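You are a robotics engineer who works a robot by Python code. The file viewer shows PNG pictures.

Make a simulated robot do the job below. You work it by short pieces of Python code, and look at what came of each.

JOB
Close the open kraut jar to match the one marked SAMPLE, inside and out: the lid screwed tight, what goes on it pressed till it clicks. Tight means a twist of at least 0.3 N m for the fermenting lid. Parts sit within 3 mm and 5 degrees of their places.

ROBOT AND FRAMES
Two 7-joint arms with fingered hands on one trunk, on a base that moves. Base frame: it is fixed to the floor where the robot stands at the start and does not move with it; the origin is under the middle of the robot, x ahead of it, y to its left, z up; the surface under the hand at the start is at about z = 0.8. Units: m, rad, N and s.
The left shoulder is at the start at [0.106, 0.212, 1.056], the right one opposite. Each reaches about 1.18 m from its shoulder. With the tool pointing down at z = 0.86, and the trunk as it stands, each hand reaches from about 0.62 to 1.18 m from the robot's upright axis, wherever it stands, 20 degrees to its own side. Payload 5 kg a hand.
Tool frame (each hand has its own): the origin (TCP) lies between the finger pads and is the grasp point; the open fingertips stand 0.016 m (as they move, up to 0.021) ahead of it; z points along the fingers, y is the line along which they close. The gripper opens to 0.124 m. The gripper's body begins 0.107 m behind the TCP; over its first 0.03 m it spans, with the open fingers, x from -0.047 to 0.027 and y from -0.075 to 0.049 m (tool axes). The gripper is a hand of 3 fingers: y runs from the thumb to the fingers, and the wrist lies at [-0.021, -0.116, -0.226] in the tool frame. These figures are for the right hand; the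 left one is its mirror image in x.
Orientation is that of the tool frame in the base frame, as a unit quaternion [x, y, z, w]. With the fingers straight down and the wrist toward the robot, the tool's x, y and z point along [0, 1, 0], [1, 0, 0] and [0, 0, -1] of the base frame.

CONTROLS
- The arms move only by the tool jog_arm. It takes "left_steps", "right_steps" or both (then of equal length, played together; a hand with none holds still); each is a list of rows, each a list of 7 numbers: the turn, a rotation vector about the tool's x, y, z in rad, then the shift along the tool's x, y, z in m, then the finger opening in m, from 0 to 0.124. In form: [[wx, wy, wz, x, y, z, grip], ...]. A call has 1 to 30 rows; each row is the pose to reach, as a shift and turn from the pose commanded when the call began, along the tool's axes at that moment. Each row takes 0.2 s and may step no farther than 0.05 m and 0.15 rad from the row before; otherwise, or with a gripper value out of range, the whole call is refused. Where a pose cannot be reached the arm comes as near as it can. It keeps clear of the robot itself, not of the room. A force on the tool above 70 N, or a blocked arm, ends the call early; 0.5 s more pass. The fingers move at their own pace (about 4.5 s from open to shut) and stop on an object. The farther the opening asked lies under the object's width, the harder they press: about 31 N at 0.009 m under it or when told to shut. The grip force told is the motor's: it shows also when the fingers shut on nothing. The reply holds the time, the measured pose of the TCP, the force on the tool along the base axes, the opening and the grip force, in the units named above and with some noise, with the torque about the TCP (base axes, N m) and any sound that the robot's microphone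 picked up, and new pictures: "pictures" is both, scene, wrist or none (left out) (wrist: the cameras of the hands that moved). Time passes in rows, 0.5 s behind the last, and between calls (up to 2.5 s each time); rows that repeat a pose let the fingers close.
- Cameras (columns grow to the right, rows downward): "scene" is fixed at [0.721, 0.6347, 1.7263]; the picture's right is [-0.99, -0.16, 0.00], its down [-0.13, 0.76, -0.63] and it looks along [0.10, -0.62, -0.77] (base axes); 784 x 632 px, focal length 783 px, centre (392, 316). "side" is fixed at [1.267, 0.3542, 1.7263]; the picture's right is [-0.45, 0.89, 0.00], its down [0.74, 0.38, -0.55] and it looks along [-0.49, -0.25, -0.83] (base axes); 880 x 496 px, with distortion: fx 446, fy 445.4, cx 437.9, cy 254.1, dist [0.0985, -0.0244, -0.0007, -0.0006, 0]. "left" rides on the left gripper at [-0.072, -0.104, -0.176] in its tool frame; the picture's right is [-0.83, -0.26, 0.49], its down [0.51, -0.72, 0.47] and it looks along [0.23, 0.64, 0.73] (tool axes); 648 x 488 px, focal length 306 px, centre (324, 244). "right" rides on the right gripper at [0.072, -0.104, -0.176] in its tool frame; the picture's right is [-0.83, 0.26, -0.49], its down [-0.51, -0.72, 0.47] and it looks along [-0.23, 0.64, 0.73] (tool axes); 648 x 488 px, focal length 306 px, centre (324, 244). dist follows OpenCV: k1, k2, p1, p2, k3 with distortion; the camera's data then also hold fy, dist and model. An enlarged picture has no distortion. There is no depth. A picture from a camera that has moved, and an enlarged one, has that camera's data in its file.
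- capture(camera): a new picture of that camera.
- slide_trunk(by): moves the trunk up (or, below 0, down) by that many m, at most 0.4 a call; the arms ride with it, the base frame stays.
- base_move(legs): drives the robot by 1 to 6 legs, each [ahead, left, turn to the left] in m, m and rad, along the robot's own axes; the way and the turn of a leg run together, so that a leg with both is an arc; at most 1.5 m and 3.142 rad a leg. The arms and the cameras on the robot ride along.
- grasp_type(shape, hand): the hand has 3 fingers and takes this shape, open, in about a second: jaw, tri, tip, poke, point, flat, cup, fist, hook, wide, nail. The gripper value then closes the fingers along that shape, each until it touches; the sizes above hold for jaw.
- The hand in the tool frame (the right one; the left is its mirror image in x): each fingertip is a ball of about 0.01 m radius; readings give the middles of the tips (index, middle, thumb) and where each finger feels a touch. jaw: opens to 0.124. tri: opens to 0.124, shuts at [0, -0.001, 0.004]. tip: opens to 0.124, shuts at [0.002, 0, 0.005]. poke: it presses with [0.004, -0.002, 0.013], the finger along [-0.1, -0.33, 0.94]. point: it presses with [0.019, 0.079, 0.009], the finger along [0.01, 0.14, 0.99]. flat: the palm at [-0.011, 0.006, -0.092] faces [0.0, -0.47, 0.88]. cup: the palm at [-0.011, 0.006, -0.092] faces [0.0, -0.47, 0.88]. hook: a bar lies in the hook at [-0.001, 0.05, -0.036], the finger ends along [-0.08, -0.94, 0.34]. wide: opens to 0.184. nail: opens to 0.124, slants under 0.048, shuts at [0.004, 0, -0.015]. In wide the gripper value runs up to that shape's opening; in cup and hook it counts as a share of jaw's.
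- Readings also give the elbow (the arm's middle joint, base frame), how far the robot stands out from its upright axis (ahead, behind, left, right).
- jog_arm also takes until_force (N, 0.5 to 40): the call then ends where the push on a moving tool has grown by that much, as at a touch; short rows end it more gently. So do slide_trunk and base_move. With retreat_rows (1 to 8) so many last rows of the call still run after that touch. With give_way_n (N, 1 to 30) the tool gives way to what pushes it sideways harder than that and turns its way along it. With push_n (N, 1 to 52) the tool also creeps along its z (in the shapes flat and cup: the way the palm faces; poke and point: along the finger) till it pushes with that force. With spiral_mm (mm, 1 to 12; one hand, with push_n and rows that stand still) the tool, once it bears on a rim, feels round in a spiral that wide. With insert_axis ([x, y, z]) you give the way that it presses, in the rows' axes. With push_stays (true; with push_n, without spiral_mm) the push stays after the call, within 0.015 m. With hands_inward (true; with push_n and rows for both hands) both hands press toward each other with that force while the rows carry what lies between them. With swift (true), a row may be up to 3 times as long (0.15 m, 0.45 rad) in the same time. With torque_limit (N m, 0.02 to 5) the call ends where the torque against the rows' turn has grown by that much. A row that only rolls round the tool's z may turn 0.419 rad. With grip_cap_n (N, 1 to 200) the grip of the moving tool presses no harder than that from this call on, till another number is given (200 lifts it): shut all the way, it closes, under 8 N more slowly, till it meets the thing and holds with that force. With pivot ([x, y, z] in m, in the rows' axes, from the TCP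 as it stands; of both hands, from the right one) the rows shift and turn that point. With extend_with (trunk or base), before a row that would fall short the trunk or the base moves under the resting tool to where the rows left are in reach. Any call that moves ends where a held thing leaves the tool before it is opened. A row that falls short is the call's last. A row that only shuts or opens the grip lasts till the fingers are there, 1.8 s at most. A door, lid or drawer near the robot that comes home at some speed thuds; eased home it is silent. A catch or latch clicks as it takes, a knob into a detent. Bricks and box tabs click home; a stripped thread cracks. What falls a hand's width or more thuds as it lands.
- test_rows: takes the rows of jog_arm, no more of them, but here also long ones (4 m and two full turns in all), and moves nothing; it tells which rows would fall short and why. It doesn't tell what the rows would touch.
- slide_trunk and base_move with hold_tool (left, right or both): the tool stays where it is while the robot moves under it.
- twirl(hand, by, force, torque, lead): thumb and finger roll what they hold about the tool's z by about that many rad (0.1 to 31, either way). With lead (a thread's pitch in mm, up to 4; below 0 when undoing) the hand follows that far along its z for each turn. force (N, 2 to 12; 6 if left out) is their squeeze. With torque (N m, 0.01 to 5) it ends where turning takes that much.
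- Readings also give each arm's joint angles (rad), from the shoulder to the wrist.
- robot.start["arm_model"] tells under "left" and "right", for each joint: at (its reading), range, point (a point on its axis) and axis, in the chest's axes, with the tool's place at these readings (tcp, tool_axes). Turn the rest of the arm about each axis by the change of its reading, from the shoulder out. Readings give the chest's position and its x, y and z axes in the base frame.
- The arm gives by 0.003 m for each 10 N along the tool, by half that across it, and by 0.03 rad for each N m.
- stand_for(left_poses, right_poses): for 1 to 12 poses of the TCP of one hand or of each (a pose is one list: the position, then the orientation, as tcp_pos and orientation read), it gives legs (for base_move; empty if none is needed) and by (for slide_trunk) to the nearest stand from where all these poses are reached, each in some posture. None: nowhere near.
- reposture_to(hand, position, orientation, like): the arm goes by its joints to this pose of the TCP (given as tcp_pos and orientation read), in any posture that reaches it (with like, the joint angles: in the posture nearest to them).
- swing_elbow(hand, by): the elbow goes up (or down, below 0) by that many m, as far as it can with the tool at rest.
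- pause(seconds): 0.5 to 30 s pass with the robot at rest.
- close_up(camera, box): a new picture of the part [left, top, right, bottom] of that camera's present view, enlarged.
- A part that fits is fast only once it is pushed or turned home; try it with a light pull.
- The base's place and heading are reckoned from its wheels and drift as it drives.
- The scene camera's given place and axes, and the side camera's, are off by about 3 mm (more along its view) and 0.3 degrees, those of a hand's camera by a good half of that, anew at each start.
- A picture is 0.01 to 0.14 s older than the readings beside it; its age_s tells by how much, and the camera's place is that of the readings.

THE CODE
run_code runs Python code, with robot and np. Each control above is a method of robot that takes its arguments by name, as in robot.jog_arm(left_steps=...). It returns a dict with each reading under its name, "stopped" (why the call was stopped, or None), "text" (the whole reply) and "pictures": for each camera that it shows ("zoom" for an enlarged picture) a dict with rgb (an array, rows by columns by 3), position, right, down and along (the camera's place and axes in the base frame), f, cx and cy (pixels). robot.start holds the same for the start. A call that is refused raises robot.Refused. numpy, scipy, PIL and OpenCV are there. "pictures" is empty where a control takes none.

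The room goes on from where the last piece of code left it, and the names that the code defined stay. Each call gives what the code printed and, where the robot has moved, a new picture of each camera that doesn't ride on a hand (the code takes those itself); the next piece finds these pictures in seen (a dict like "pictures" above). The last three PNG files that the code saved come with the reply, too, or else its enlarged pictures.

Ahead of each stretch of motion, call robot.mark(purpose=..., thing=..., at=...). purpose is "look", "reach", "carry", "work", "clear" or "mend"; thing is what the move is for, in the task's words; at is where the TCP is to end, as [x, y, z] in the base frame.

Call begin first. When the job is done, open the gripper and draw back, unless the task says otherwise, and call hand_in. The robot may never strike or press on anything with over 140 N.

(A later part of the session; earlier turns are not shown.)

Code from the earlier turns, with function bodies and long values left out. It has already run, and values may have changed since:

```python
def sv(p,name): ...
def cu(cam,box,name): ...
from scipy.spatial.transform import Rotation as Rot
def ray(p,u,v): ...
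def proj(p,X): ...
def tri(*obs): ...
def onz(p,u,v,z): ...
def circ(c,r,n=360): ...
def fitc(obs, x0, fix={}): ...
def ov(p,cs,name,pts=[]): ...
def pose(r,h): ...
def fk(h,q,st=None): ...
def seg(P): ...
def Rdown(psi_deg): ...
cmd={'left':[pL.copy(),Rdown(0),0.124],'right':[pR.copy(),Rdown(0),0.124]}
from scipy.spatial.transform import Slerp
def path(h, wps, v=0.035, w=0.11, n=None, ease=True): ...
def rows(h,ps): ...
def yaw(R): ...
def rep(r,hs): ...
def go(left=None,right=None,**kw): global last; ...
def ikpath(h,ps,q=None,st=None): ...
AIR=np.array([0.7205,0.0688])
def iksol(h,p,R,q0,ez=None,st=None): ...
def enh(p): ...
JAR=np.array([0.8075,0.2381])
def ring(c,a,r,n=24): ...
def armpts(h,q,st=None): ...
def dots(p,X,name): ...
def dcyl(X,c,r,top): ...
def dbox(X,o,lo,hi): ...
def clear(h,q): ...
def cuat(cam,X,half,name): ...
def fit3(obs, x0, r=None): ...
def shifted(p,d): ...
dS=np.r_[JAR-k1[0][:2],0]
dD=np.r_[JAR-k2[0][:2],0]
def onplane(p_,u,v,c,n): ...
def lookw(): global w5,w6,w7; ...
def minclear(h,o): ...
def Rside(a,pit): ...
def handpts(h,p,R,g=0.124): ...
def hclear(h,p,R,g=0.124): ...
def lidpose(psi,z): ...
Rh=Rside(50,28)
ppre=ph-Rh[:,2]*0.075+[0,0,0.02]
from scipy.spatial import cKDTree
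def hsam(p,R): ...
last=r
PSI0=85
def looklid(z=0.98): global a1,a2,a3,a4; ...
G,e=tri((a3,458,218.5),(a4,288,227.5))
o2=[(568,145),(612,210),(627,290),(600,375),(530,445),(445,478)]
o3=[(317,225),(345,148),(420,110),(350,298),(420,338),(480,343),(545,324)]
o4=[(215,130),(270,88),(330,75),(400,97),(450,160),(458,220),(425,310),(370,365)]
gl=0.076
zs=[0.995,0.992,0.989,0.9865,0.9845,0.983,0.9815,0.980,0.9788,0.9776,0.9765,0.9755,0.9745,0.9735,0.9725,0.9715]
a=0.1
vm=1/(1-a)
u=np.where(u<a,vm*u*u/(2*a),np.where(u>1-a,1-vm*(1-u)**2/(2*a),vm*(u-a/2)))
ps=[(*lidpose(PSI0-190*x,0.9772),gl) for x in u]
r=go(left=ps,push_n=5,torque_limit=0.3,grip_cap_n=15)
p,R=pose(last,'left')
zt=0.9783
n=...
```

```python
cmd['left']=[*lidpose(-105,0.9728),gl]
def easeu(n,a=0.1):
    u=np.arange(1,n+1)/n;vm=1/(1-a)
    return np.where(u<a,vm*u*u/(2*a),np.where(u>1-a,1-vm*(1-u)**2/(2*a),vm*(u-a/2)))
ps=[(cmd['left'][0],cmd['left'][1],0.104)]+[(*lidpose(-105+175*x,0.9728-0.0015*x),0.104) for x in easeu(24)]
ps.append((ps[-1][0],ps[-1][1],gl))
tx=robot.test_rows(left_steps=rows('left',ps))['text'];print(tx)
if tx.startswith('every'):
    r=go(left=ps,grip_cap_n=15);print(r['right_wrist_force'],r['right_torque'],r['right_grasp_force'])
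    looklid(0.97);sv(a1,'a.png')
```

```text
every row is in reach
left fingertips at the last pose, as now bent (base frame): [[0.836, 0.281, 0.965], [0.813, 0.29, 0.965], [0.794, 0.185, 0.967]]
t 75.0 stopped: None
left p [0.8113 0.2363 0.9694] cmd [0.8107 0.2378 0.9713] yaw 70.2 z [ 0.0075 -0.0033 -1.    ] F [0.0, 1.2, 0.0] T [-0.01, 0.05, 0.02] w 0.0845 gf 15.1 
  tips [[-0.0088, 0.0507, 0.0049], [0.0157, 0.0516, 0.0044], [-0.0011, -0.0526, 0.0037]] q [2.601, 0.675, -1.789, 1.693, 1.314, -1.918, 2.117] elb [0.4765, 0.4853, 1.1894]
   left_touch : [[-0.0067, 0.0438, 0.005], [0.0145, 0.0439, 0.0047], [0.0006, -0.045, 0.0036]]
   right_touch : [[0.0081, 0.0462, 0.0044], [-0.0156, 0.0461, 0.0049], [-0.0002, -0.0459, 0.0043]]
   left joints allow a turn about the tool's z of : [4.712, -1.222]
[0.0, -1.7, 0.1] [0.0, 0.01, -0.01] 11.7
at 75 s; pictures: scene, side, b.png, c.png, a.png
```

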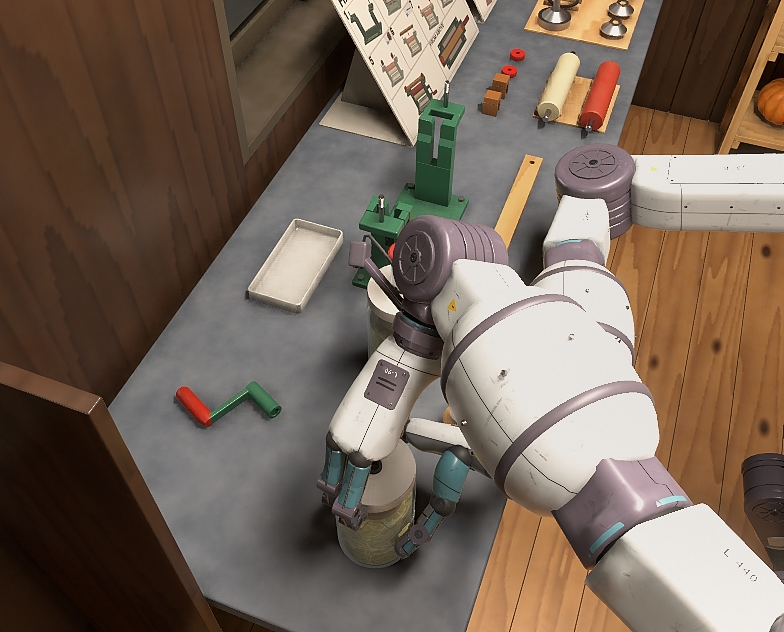

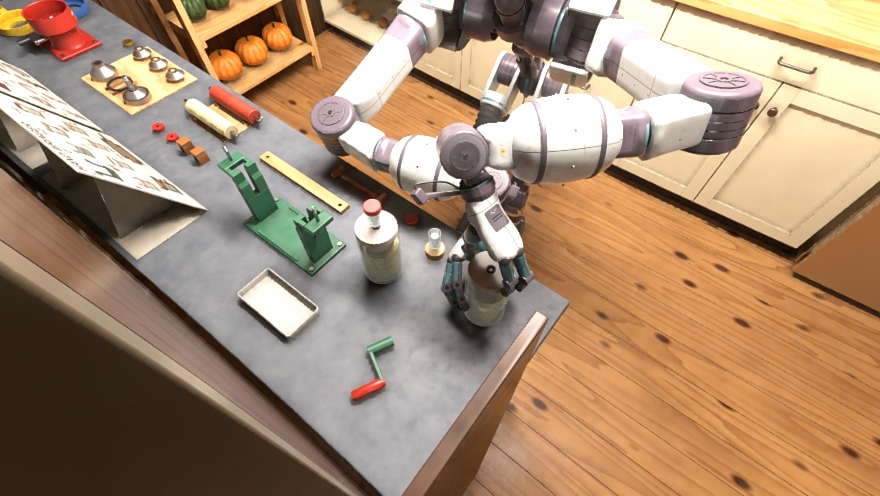

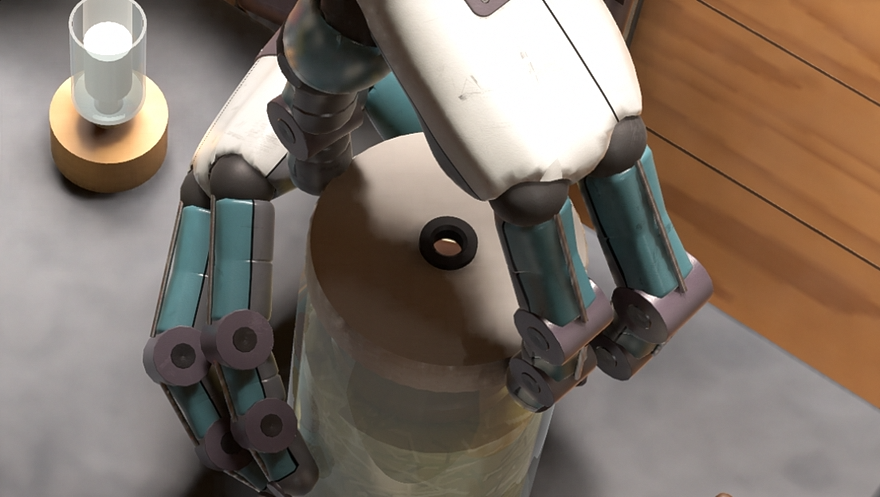

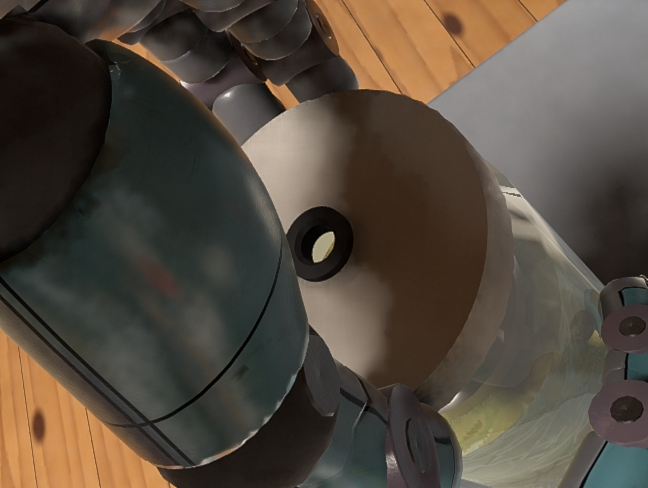

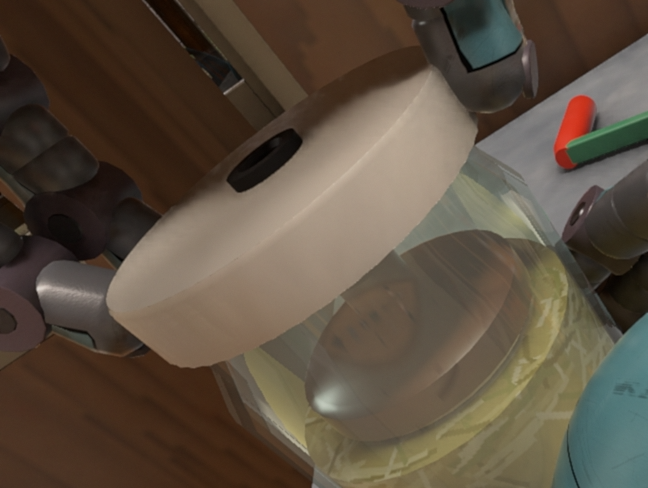

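```python
z0=cmd['left'][0][2]
ps=[(*lidpose(70-175*x,z0),gl) for x in easeu(30,0.06)]
r=go(left=ps,push_n=4,torque_limit=0.28)
print(r['right_wrist_force'],r['right_torque'],r['right_grasp_force']);print(clear('left',r['left_joint angles']))
looklid(0.97);sv(a1,'a.png')
```

```text
t 81.3 stopped: None
left p [0.803  0.2391 0.9663] cmd [0.803  0.2391 0.9663] yaw -104.8 z [ 0.0079 -0.001  -1.    ] F [-0.9, 2.2, 3.3] T [0.01, -0.04, 0.05] w 0.0819 gf 14.4 
  tips [[-0.0081, 0.0504, 0.0046], [0.0153, 0.0501, 0.0047], [-0.0013, -0.0544, 0.003]] q [2.255, 0.791, -1.311, 1.321, 2.136, -1.628, -1.199] elb [0.4679, 0.5252, 1.0743]
   left_touch : [[-0.0073, 0.0428, 0.0046], [0.0149, 0.0431, 0.0051], [0.0007, -0.0467, 0.0031]]
   right_touch : [[0.0078, 0.0468, 0.0056], [-0.0157, 0.0464, 0.0044], [-0.0004, -0.0454, 0.0041]]
   left joints allow a turn about the tool's z of : [1.745, -4.363]
[0.6, -2.7, 0.3] [-0.03, -0.06, -0.08] 15.2
{'jar': np.float64(0.153), 'sample': np.float64(0.297), 'panel': np.float64(0.075), 'table': np.float64(0.258)}
at 81 s; pictures: scene, side, b.png, c.png, a.png
```

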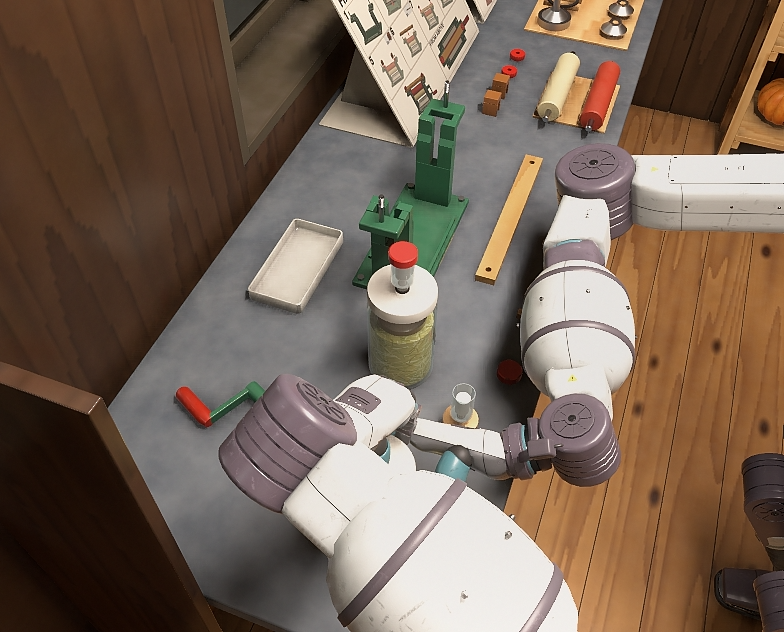

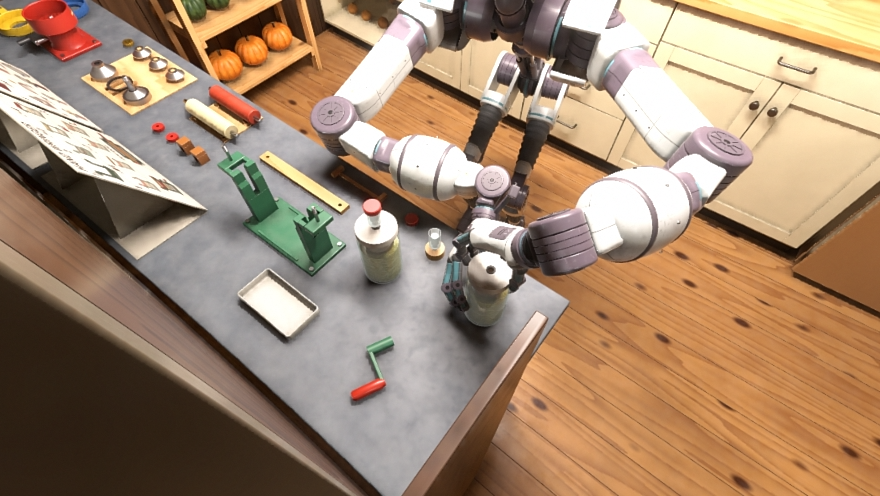

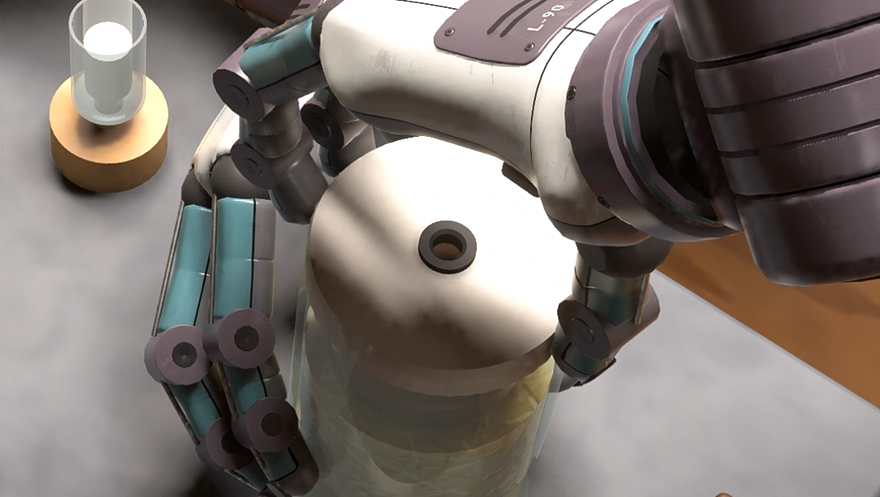

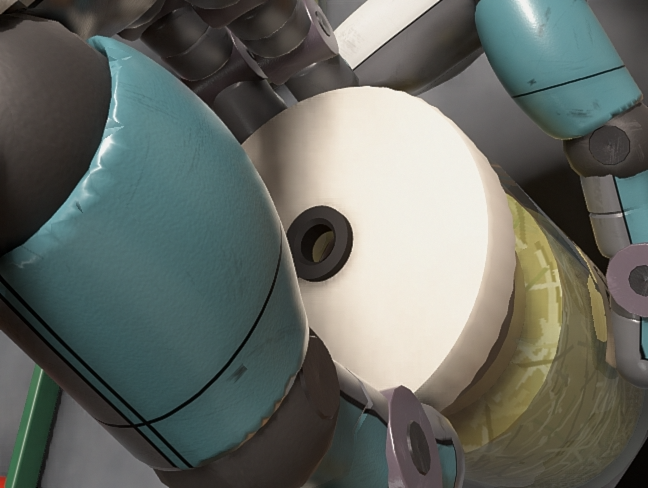

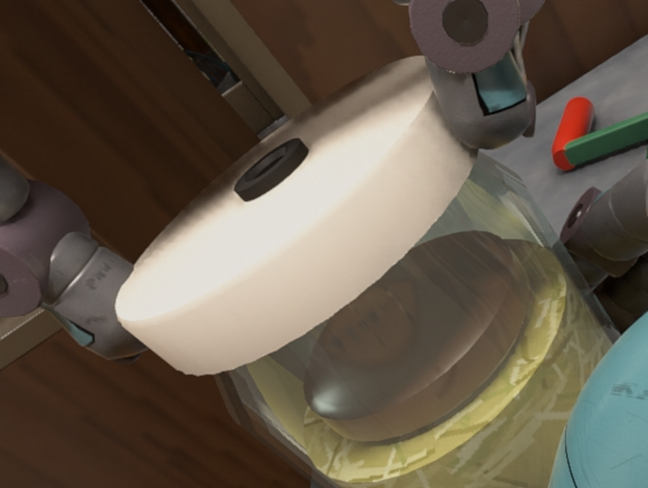

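```python
cmd['left']=[*lidpose(-105,0.9665),gl]
ps=[(cmd['left'][0],cmd['left'][1],0.104)]+[(*lidpose(-105+120*x,0.9665+0.001*x),0.104) for x in easeu(17)]
ps.append((ps[-1][0],ps[-1][1],gl))
tx=robot.test_rows(left_steps=rows('left',ps))['text'];print(tx)
if tx.startswith('every'):
    r=go(left=ps,grip_cap_n=16)
    z0=cmd['left'][0][2]
    ps=[(*lidpose(15-115*x,z0),gl) for x in easeu(30,0.04)]
    r=go(left=ps,push_n=4,torque_limit=0.35)
    print(r['right_wrist_force'],r['right_torque'],r['right_grasp_force']);print(clear('left',r['left_joint angles']))
    looklid(0.97);sv(a1,'a.png')
```

```text
every row is in reach
left fingertips at the last pose, as now bent (base frame): [[0.86, 0.239, 0.96], [0.854, 0.261, 0.96], [0.757, 0.219, 0.962]]
t 88.0 stopped: None
left p [0.8076 0.2334 0.9656] cmd [0.8091 0.2353 0.9675] yaw 15.0 z [ 0.  0. -1.] F [0.0, -0.3, 0.3] T [-0.02, 0.03, -0.06] w 0.0837 gf 15.8 
  tips [[-0.0098, 0.0504, 0.0049], [0.0169, 0.0534, 0.0049], [0.0002, -0.0519, 0.0045]] q [2.463, 0.913, -1.573, 1.881, 1.154, -1.478, 1.229] elb [0.4176, 0.5658, 1.1262]
   left_touch : [[-0.0059, 0.0445, 0.0056], [0.0152, 0.0449, 0.0051], [0.0, -0.0437, 0.0048]]
   right_touch : [[0.0083, 0.0471, 0.0054], [-0.0159, 0.0473, 0.0052], [0.0005, -0.0461, 0.004]]
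   left joints allow a turn about the tool's z of : [3.665, -2.269]
t 92.8 stopped: stopped in row 20 (left hand): the torque grew by the amount asked; the commanded pose is now the measured one
left p [0.8055 0.234  0.9642] cmd [0.8055 0.234  0.9642] yaw -58.6 z [ 0.0058  0.0016 -1.    ] F [-1.9, 1.6, 0.9] T [-0.05, 0.0, 0.17] w 0.0823 gf 15.6 
  tips [[-0.0074, 0.0496, 0.0047], [0.0164, 0.0508, 0.0055], [0.0006, -0.0525, 0.0029]] q [2.269, 0.962, -1.337, 1.634, 1.822, -1.223, -0.353] elb [0.4103, 0.5823, 1.0724]
   left_touch : [[-0.0057, 0.0441, 0.0049], [0.0155, 0.0449, 0.0048], [-0.0008, -0.0455, 0.0031]]
   right_touch : [[0.008, 0.0468, 0.0053], [-0.0146, 0.0476, 0.005], [0.0004, -0.0453, 0.0035]]
   left joints allow a turn about the tool's z of : [2.443, -3.491]
   stopped in row 20 (left hand) : the torque grew by the amount asked; the commanded pose is now the measured one
[0.8, 0.1, -0.6] [0.03, 0.05, -0.16] 13.0
{'jar': np.float64(0.151), 'sample': np.float64(0.298), 'panel': np.float64(0.165), 'table': np.float64(0.274)}
at 93 s; pictures: scene, side, b.png, c.png, a.png
```

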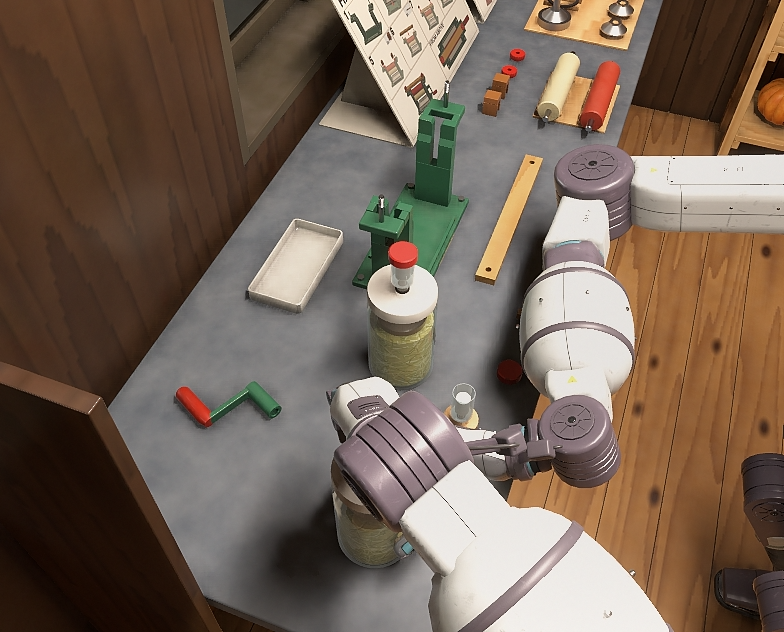

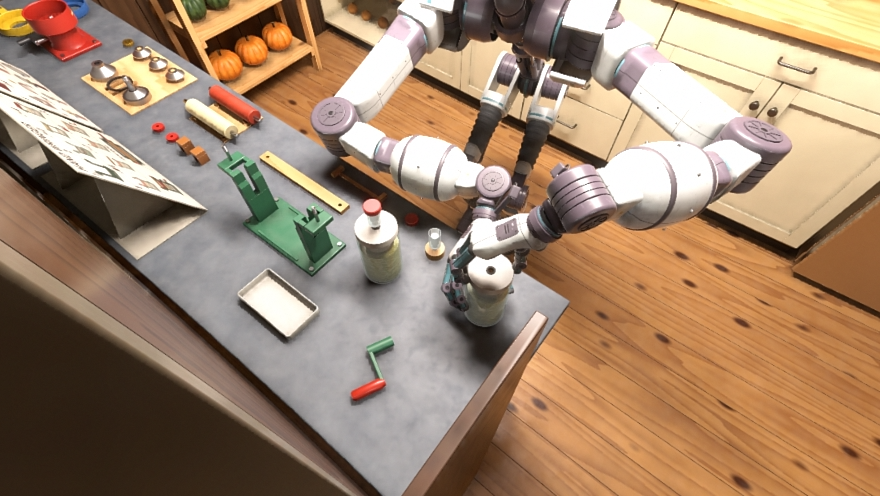

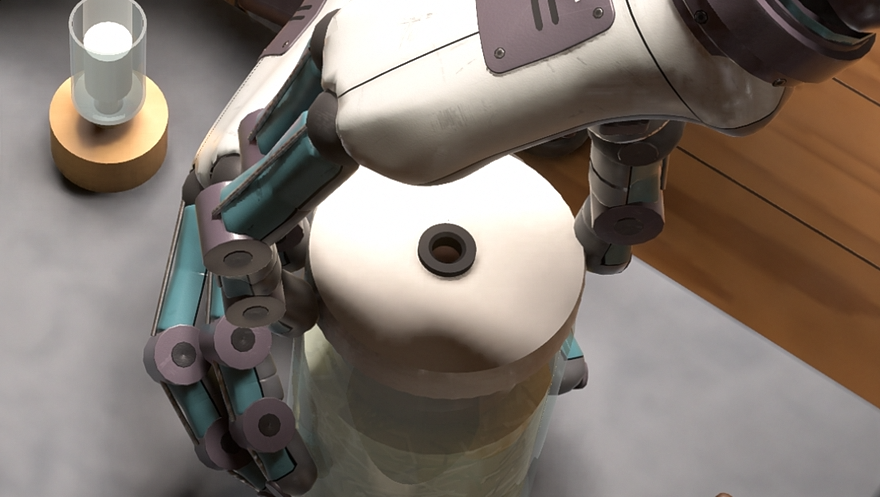

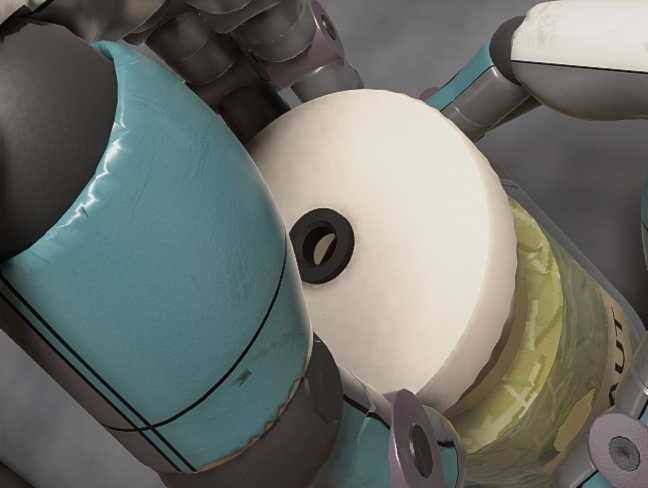

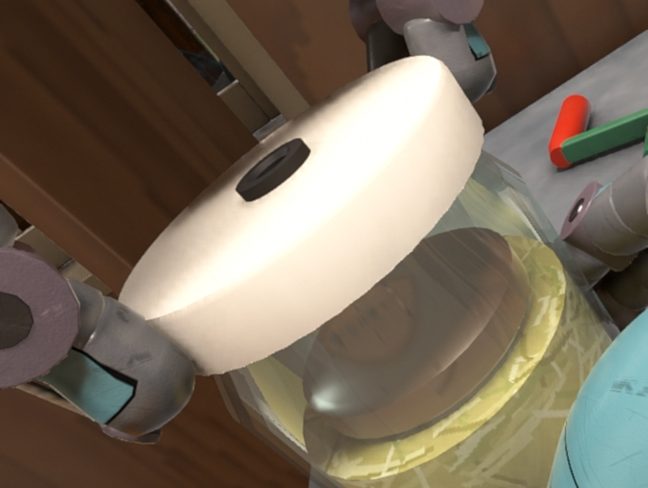

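```python
def spin(p,R,c,deg):
    Q=Rot.from_euler('z',deg,degrees=True).as_matrix();c=np.array([c[0],c[1],p[2]]);return c+Q@(p-c),Q@R
p0,R0,_=cmd['left'];cc=p0+R0@[0.003,-0.0003,0]
r=go(left=[(*spin(p0,R0,cc,-1.0*(i+1)),gl) for i in range(6)],torque_limit=0.5)
print(r['right_wrist_force'],r['right_torque'],r['right_grasp_force'])
```

```text
t 95.2 stopped: None
left p [0.8056 0.2343 0.9642] cmd [0.8053 0.2343 0.9642] yaw -63.8 z [ 0.0054  0.0033 -1.    ] F [-0.7, 2.6, 0.8] T [0.01, 0.02, 0.42] w 0.082 gf 16.0 
  tips [[-0.0089, 0.0499, 0.0061], [0.0164, 0.0508, 0.0055], [0.0006, -0.0525, 0.0029]] q [2.253, 0.946, -1.316, 1.6, 1.871, -1.258, -0.464] elb [0.4132, 0.5803, 1.0718]
   left_touch : [[-0.0065, 0.0428, 0.0056], [0.0146, 0.0442, 0.0058], [-0.0002, -0.0443, 0.003]]
   right_touch : [[0.0085, 0.0466, 0.0048], [-0.0151, 0.0466, 0.005], [0.0003, -0.0462, 0.004]]
   left joints allow a turn about the tool's z of : [2.443, -3.665]
[-0.7, -1.1, -0.3] [-0.04, -0.03, -0.4] 14.4
at 95 s; pictures: scene, side
```

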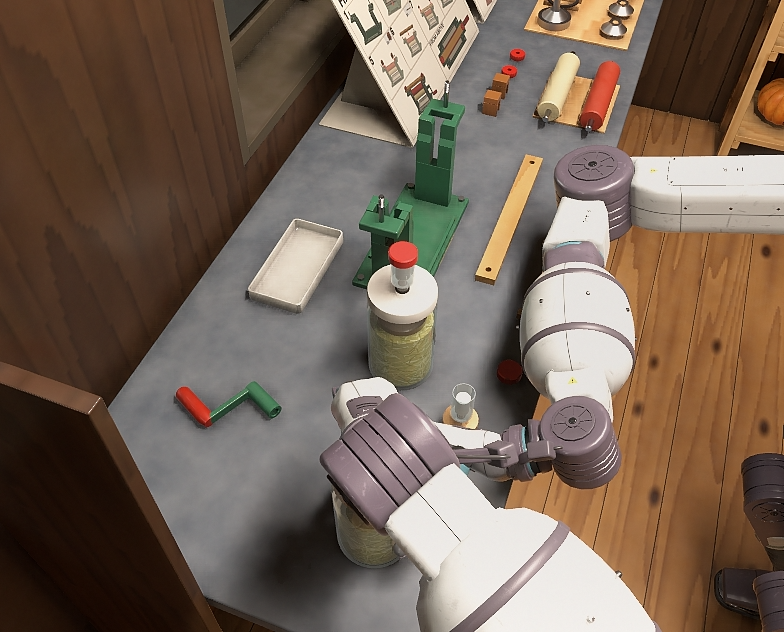

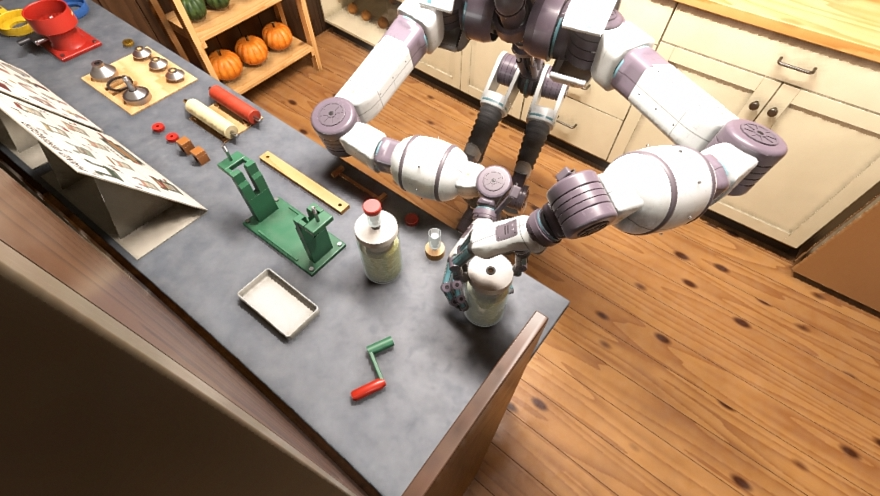

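```python
p0,R0,_=cmd['left']
r=go(left=[(*spin(p0,R0,cc,-1.25*(i+1)),gl) for i in range(4)],torque_limit=0.3)
print(r['right_wrist_force'],r['right_torque'],r['right_grasp_force'])
looklid(0.97);sv(a1,'a.png')
```

```text
t 96.3 stopped: None
left p [0.8042 0.2365 0.9648] cmd [0.8052 0.2345 0.9642] yaw -68.5 z [ 0.0075  0.0035 -1.    ] F [-1.2, 1.4, 0.9] T [0.06, 0.0, 0.52] w 0.0821 gf 16.1 
  tips [[-0.0089, 0.0499, 0.0061], [0.0152, 0.0523, 0.0052], [0.0006, -0.0525, 0.0029]] q [2.243, 0.932, -1.3, 1.571, 1.909, -1.293, -0.557] elb [0.4177, 0.5743, 1.0675]
   left_touch : [[-0.0074, 0.0431, 0.0054], [0.0143, 0.0434, 0.005], [0.0, -0.0452, 0.0025]]
   right_touch : [[0.0075, 0.0464, 0.0053], [-0.0159, 0.0473, 0.0048], [-0.0007, -0.0465, 0.004]]
   left joints allow a turn about the tool's z of : [2.269, -3.665]
[0.0, -0.8, 1.1] [-0.03, -0.04, -0.44] 14.7
at 96 s; pictures: scene, side, b.png, c.png, a.png
```

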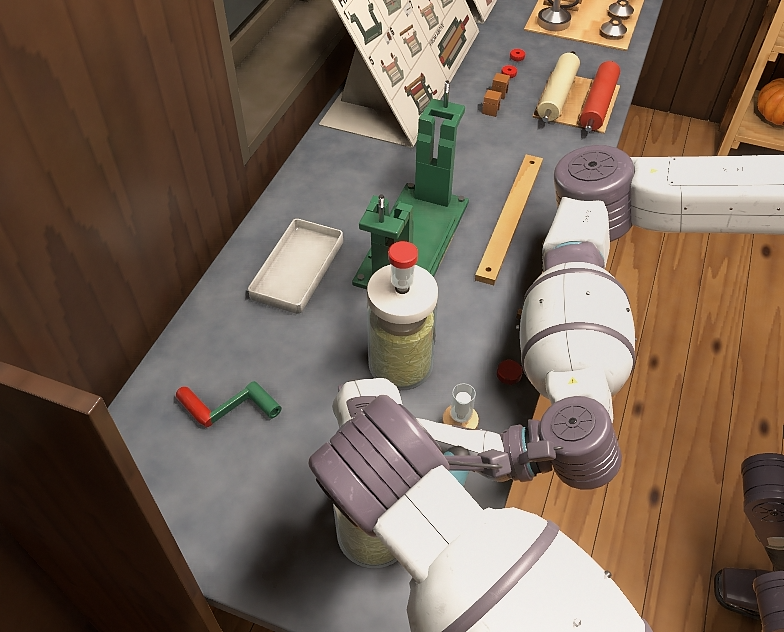

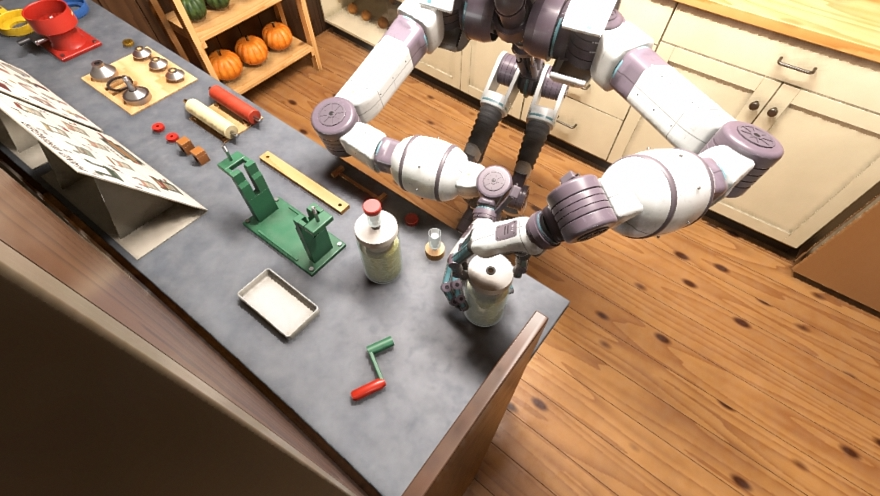

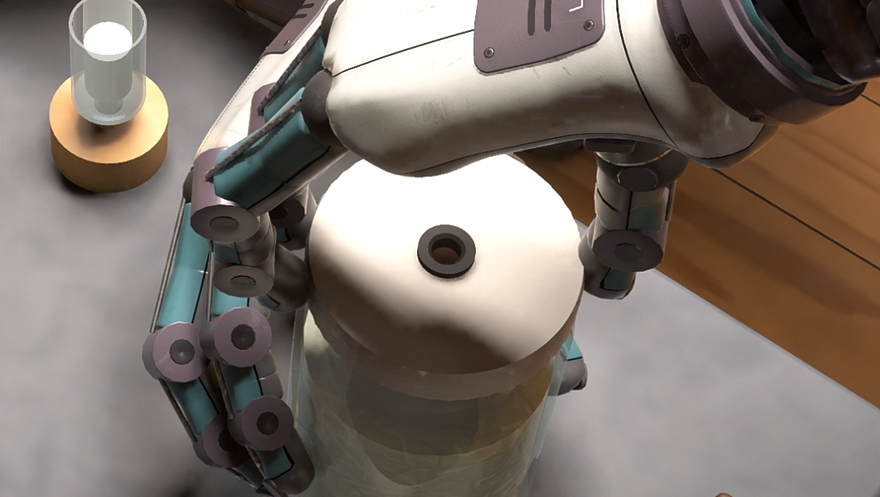

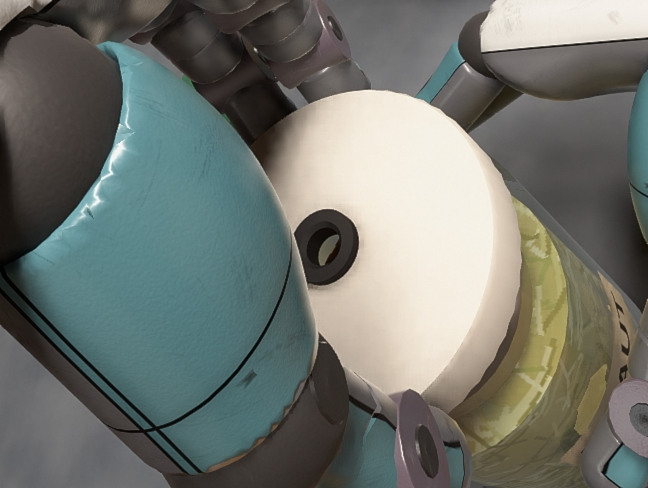

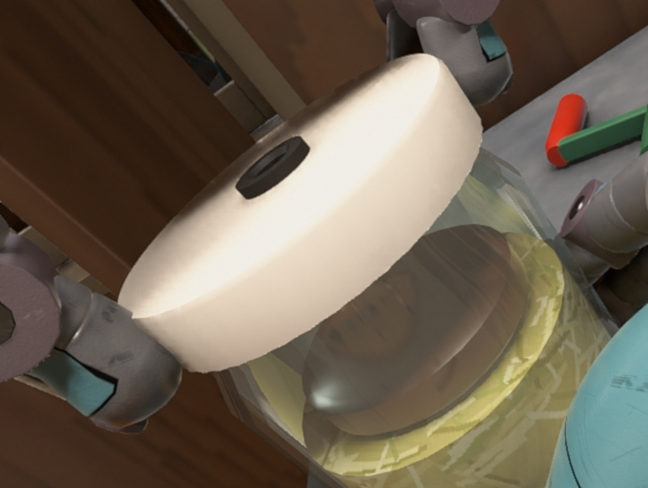

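```python
jar_top=0.973
GR,e=tri((a3,446.3,249.8),(a4,324,245));print('grommet',GR,e)
def sl(Ra,Rb,s): return Slerp([0,1],Rot.from_matrix([Ra,Rb]))(s).as_matrix()
pL0,RL0,_=cmd['left']
psL=[(pL0,RL0,0.104)]+path('left',[(pL0+[0,0,0.045],RL0,0.104),([0.75,0.31,1.055],Rdown(-58),0.104),([0.64,0.43,1.08],Rdown(-35),0.104)],n=15)
pR0,RR0,gR0=cmd['right']
for psi in (0,15,30):
    Ra=Rdown(psi);pa=np.array([*AIR,0.925])-Ra@[-0.0037,0,0]
    mv=path('right',[(ppre+[0,0.003,0.008],Rh,0.112),([0.728,0.135,0.965],sl(Rh,Ra,0.45),0.05),([0.72,0.08,0.96],sl(Rh,Ra,0.9),0.05),(pa,Ra,0.05)],n=24)
    psR=[(pR0,RR0,gR0)]+[(pR0,RR0,0.112)]*4+mv
    pl2=psL+[psL[-1]]*(len(psR)-len(psL))
    gg=0.09;G_=[]
    for x in psR: gg+=np.clip(x[2]-gg,-0.0055,0.0055);G_.append(gg)
    oR=ikpath('right',psR);oL=ikpath('left',pl2)
    print(psi,oR[-1][0],oR[-1][1][3],minclear('right',oR))
    print('  air',[hclear('right',x[0],x[1],g_)['air'] for x,g_ in zip(psR,G_)][5:])
    print('  jar',[hclear('right',x[0],x[1],g_)['jar'] for x,g_ in zip(psR,G_)][5:])
    print('  sam',min(hclear('right',x[0],x[1],g_)['sample'] for x,g_ in zip(psR,G_)))
    print('  arms',min(cKDTree(np.vstack([armpts('left',a[0]),handpts('left',*c[:2])[0]])).query(np.vstack([armpts('right',b[0]),handpts('right',*d[:2])[0]]))[0].min() for a,b,c,d in zip(oL,oR,pl2,psR)))
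    o2_=ikpath('right',[(pa+(np.array([*JAR,1.06])-pa)*s,Ra,0) for s in np.linspace(0,1,8)],oR[-1][0]);print('  at jar',o2_[-1][0],o2_[-1][1][3],minclear('right',o2_))
    print(robot.test_rows(left_steps=rows('left',pl2),right_steps=rows('right',psR))['text'][:200])
```

```text
grommet [0.8072 0.2381 0.9716] [np.float64(0.4), np.float64(0.4)]
0 [ 2.3819  0.4477 -1.5274  1.9599  1.0946 -1.5786  1.5005] [ 0.5467 -0.3872  1.1231] {'jar': 0.106, 'sample': 0.103, 'panel': 0.352, 'table': 0.057}
  air [0.038, 0.033, 0.029, 0.029, 0.037, 0.048, 0.064, 0.073, 0.075, 0.074, 0.073, 0.071, 0.069, 0.066, 0.063, 0.061, 0.06, 0.059, 0.058, 0.057, 0.052, 0.038, 0.029, 0.026]
  jar [-0.0, 0.002, 0.005, 0.01, 0.019, 0.025, 0.029, 0.033, 0.037, 0.041, 0.046, 0.05, 0.056, 0.061, 0.068, 0.075, 0.081, 0.088, 0.093, 0.098, 0.102, 0.103, 0.103, 0.102]
  sam 0.025
  arms 0.0616365870741054
  at jar [ 2.5191  0.0433 -1.4513  1.3528  1.201  -1.5899  1.2844] [ 0.5637 -0.1975  1.1948] {'jar': 0.193, 'sample': 0.149, 'panel': 0.254, 'table': 0.253}
every row is in reach
left fingertips at the last pose, as now bent (base frame): [[0.677, 0.395, 1.075], [0.692, 0.414, 1.075], [0.597, 0.462, 1.078]]
right fingertips at the last pose, as now bent (
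15 [ 2.4139  0.5077 -1.5663  1.9746  1.1449 -1.3742  1.2625] [ 0.5334 -0.4136  1.1338] {'jar': 0.106, 'sample': 0.103, 'panel': 0.352, 'table': 0.057}
  air [0.038, 0.033, 0.028, 0.03, 0.04, 0.053, 0.069, 0.077, 0.078, 0.077, 0.077, 0.076, 0.073, 0.07, 0.067, 0.064, 0.063, 0.061, 0.06, 0.058, 0.052, 0.038, 0.029, 0.026]
  jar [-0.0, 0.002, 0.006, 0.012, 0.021, 0.026, 0.03, 0.033, 0.036, 0.039, 0.043, 0.047, 0.051, 0.057, 0.063, 0.07, 0.076, 0.082, 0.087, 0.092, 0.095, 0.095, 0.094, 0.093]
  sam 0.031
  arms 0.0616365870741054
  at jar [ 2.5368  0.0998 -1.4827  1.3856  1.2922 -1.4145  1.0581] [ 0.5615 -0.2245  1.2018] {'jar': 0.208, 'sample': 0.135, 'panel': 0.257, 'table': 0.265}
every row is in reach
left fingertips at the last pose, as now bent (base frame): [[0.677, 0.395, 1.075], [0.692, 0.414, 1.075], [0.597, 0.462, 1.078]]
right fingertips at the last pose, as now bent (
30 [ 2.4515  0.5548 -1.6164  1.9631  1.2449 -1.1724  0.9902] [ 0.5208 -0.4339  1.1459] {'jar': 0.106, 'sample': 0.103, 'panel': 0.352, 'table': 0.057}
  air [0.038, 0.032, 0.028, 0.031, 0.042, 0.058, 0.074, 0.081, 0.081, 0.082, 0.081, 0.08, 0.077, 0.073, 0.068, 0.064, 0.061, 0.059, 0.058, 0.057, 0.051, 0.038, 0.029, 0.026]
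  jar [-0.0, 0.003, 0.006, 0.014, 0.024, 0.027, 0.03, 0.032, 0.034, 0.036, 0.039, 0.043, 0.047, 0.053, 0.059, 0.065, 0.071, 0.077, 0.082, 0.087, 0.089, 0.088, 0.087, 0.087]
  sam 0.036
  arms 0.0616365870741054
  at jar [ 2.5587  0.1415 -1.5247  1.385   1.429  -1.2469  0.7915] [ 0.5578 -0.2444  1.2101] {'jar': 0.214, 'sample': 0.119, 'panel': 0.256, 'table': 0.267}
every row is in reach
left fingertips at the last pose, as now bent (base frame): [[0.677, 0.395, 1.075], [0.692, 0.414, 1.075], [0.597, 0.462, 1.078]]
right fingertips at the last pose, as now bent (
at 96 s; pictures: scene, side
```

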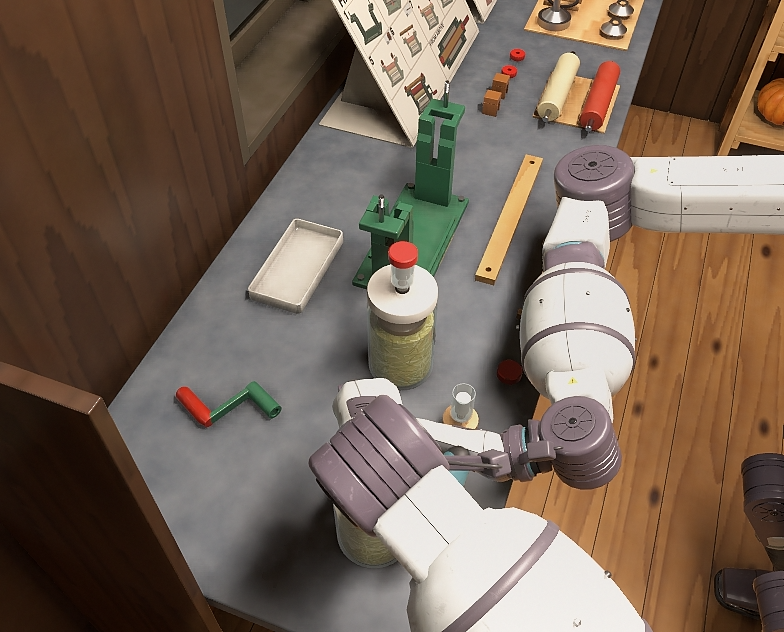

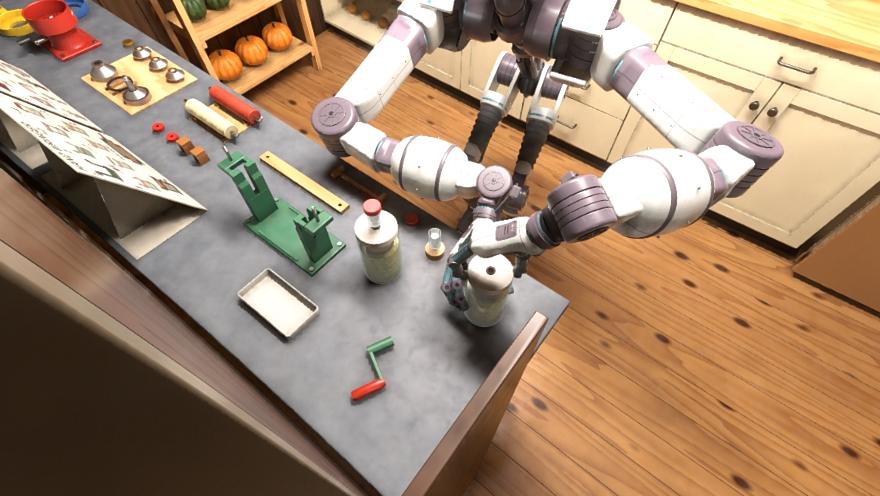

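```python
robot.mark(purpose='clear',thing='fermenting lid',at=[0.64,0.43,1.08])
r=go(left=psL)
PA=15;Ra=Rdown(PA);pa=np.array([*AIR,0.92])-Ra@[-0.0037,0,0]
mv=path('right',[(ppre+[0,0.003,0.008],Rh,0.118),([0.728,0.135,0.965],sl(Rh,Ra,0.45),0.05),([0.72,0.08,0.96],sl(Rh,Ra,0.9),0.05),(pa,Ra,0.05)],n=24)
robot.mark(purpose='clear',thing='kraut jar',at=ppre.tolist())
r=go(right=[(pR0,RR0,0.118)])
robot.mark(purpose='reach',thing='airlock',at=[float(pa[0]),float(pa[1]),0.875])
r=go(right=mv);print(clear('right',r['right_joint angles']))
b1=cuat('right',[*AIR,0.875],80,'a.png');b2=cuat('scene',[*AIR,0.88],70,'b.png');b3=cuat('left',[*JAR,0.95],70,'c.png')
ov(b1,[[*AIR,0.8866,0.015],[*AIR,0.8246,0.024]],'a.png')
```

```text
t 101.0 stopped: None
left p [0.6418 0.4313 1.0796] cmd [0.64 0.43 1.08] yaw -35.3 z [ 0.0009 -0.0018 -1.    ] F [0.6, 0.8, 0.1] T [-0.04, 0.03, 0.01] w 0.1031 gf 0.1 
  tips [[-0.0087, 0.0606, 0.0053], [0.0148, 0.0619, 0.0053], [0.0002, -0.0626, 0.0027]] q [2.412, 1.412, -1.208, 1.881, 1.836, -1.429, -0.075] elb [0.2126, 0.6796, 1.088]
   right_touch : [[0.0088, 0.0474, 0.0054], [-0.0155, 0.0477, 0.0045], [0.0001, -0.0461, 0.0036]]
   left joints allow a turn about the tool's z of : [1.745, -1.745]
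t 102.5 stopped: None
right p [0.8068 0.2363 0.8583] cmd [0.8064 0.2377 0.8585] yaw -40.2 z [ 0.5724  0.6744 -0.4663] F [-0.9, -0.2, 0.0] T [0.02, 0.01, 0.03] w 0.1165 gf 0.0 
  tips [[0.0088, 0.0674, 0.0051], [-0.0148, 0.0674, 0.0043], [-0.0004, -0.0709, 0.0033]] q [1.967, 0.237, -1.531, 1.854, 0.136, -1.471, 2.738] elb [0.5633, -0.289, 0.9325]
   left_mean force : [0.09, 0.14, -0.02]
   right_mean force : [0.28, -0.19, 0.48]
   right joints allow a turn about the tool's z of : [1.571, -4.014]
t 107.7 stopped: None
right p [0.7188 0.0721 0.9202] cmd [0.7195 0.0724 0.92  ] yaw 14.5 z [ 0.0021  0.006  -1.    ] F [-0.2, 0.4, -0.1] T [0.01, 0.01, -0.02] w 0.0503 gf 0.1 
  tips [[0.0093, 0.0342, 0.0044], [-0.0154, 0.035, 0.0043], [0.0001, -0.0363, 0.0032]] q [2.285, 0.504, -1.431, 1.983, 1.073, -1.477, 1.227] elb [0.5409, -0.4131, 1.0847]
   right joints allow a turn about the tool's z of : [2.443, -3.84]
{'jar': np.float64(0.219), 'sample': np.float64(0.133), 'panel': np.float64(0.429), 'table': np.float64(0.211)}
at 108 s; pictures: scene, side, b.png, c.png, a.png
```

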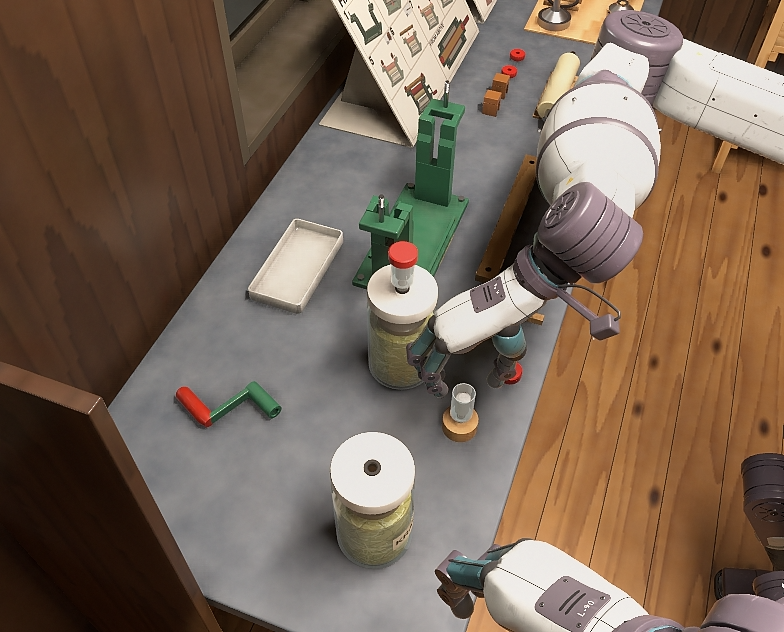

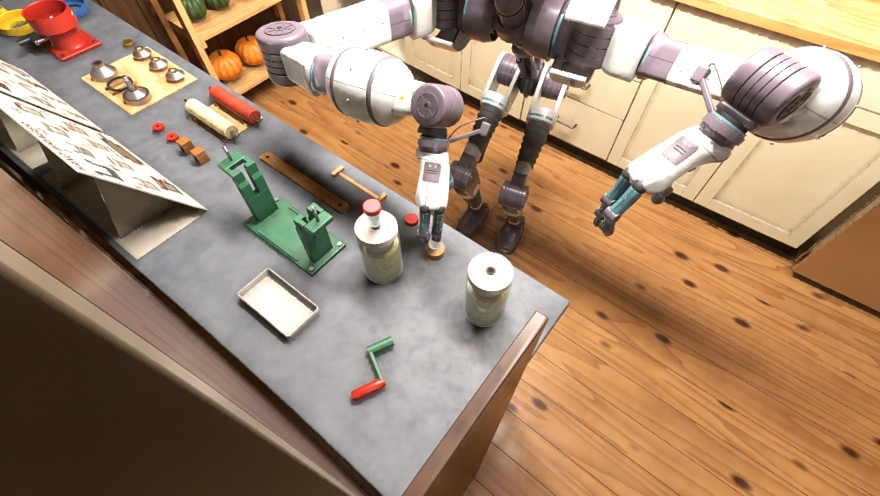

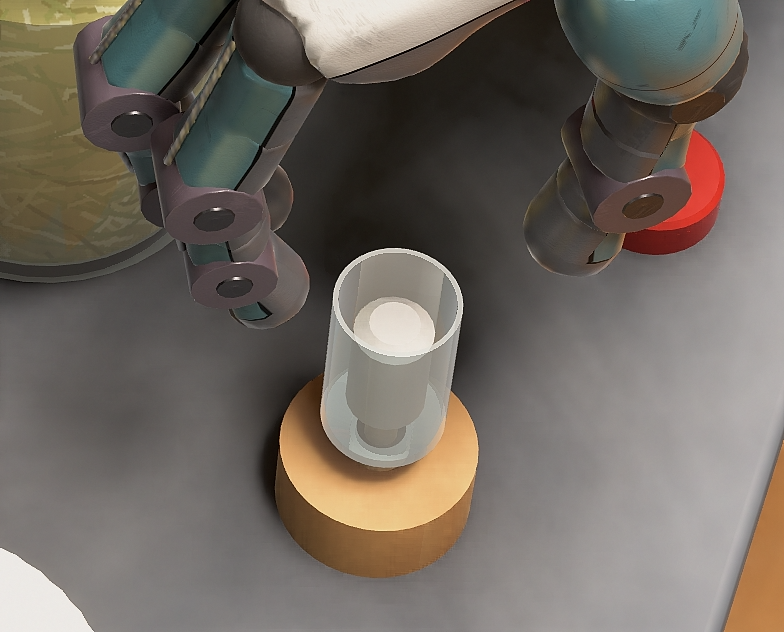

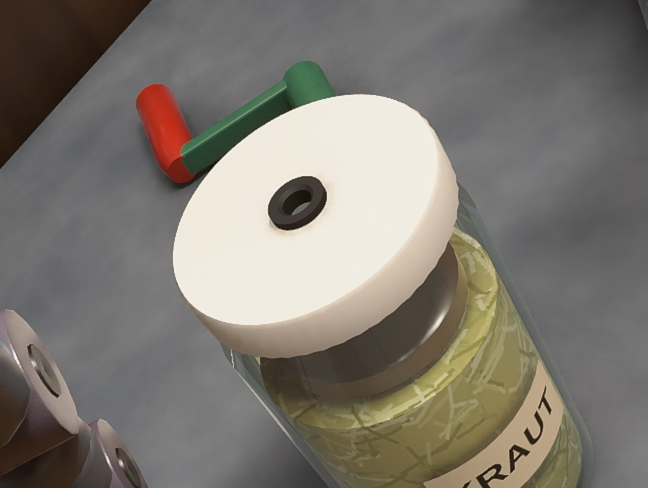

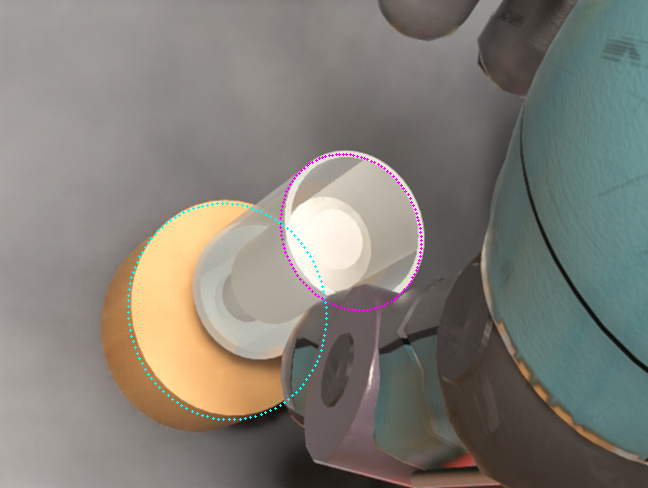

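```python
c1=shifted(cuat('scene',[*JAR,0.985],65,'c1.png'),dS);c2=shifted(cuat('side',[*JAR,0.985],73,'c2.png'),dD)
pg=np.array([0.7208,0.0688,0.867])-Ra@[-0.0032,0.0005,0]
ps=path('right',[(pg,Ra,0.046)],v=0.012)
r=go(right=ps+[(pg,Ra,0.018)],grip_cap_n=22)
b1=cuat('right',[*AIR,0.86],80,'a.png');b2=cuat('scene',[*AIR,0.86],70,'b.png')
ov(b1,[[*AIR,0.8866,0.015],[*AIR,0.8246,0.024]],'a.png');ov(b2,[[*AIR,0.8866,0.015],[*AIR,0.8246,0.024]],'b.png');ov(c1,[[*GR,0.009],[*GR[:2],0.9695,0.0445]],'c.png')
```

```text
t 110.7 stopped: None
right p [0.7202 0.0713 0.8666] cmd [0.7195 0.0718 0.867 ] yaw 14.5 z [ 0.0047 -0.0037 -1.    ] F [-0.7, -0.6, 1.1] T [-0.01, -0.02, -0.01] w 0.0251 gf 19.8 
  tips [[0.0078, 0.0184, 0.0043], [-0.0159, 0.0209, 0.0038], [0.0006, -0.0201, 0.0008]] q [2.222, 0.508, -1.48, 1.998, 0.988, -1.442, 1.251] elb [0.5401, -0.4132, 1.0587]
   right_touch : [[0.0052, 0.0127, 0.0043], [-0.0118, 0.0151, 0.0045], [-0.0019, -0.0137, 0.0035]]
   right joints allow a turn about the tool's z of : [1.92, -3.84]
at 111 s; pictures: scene, side, a.png, b.png, c.png
```

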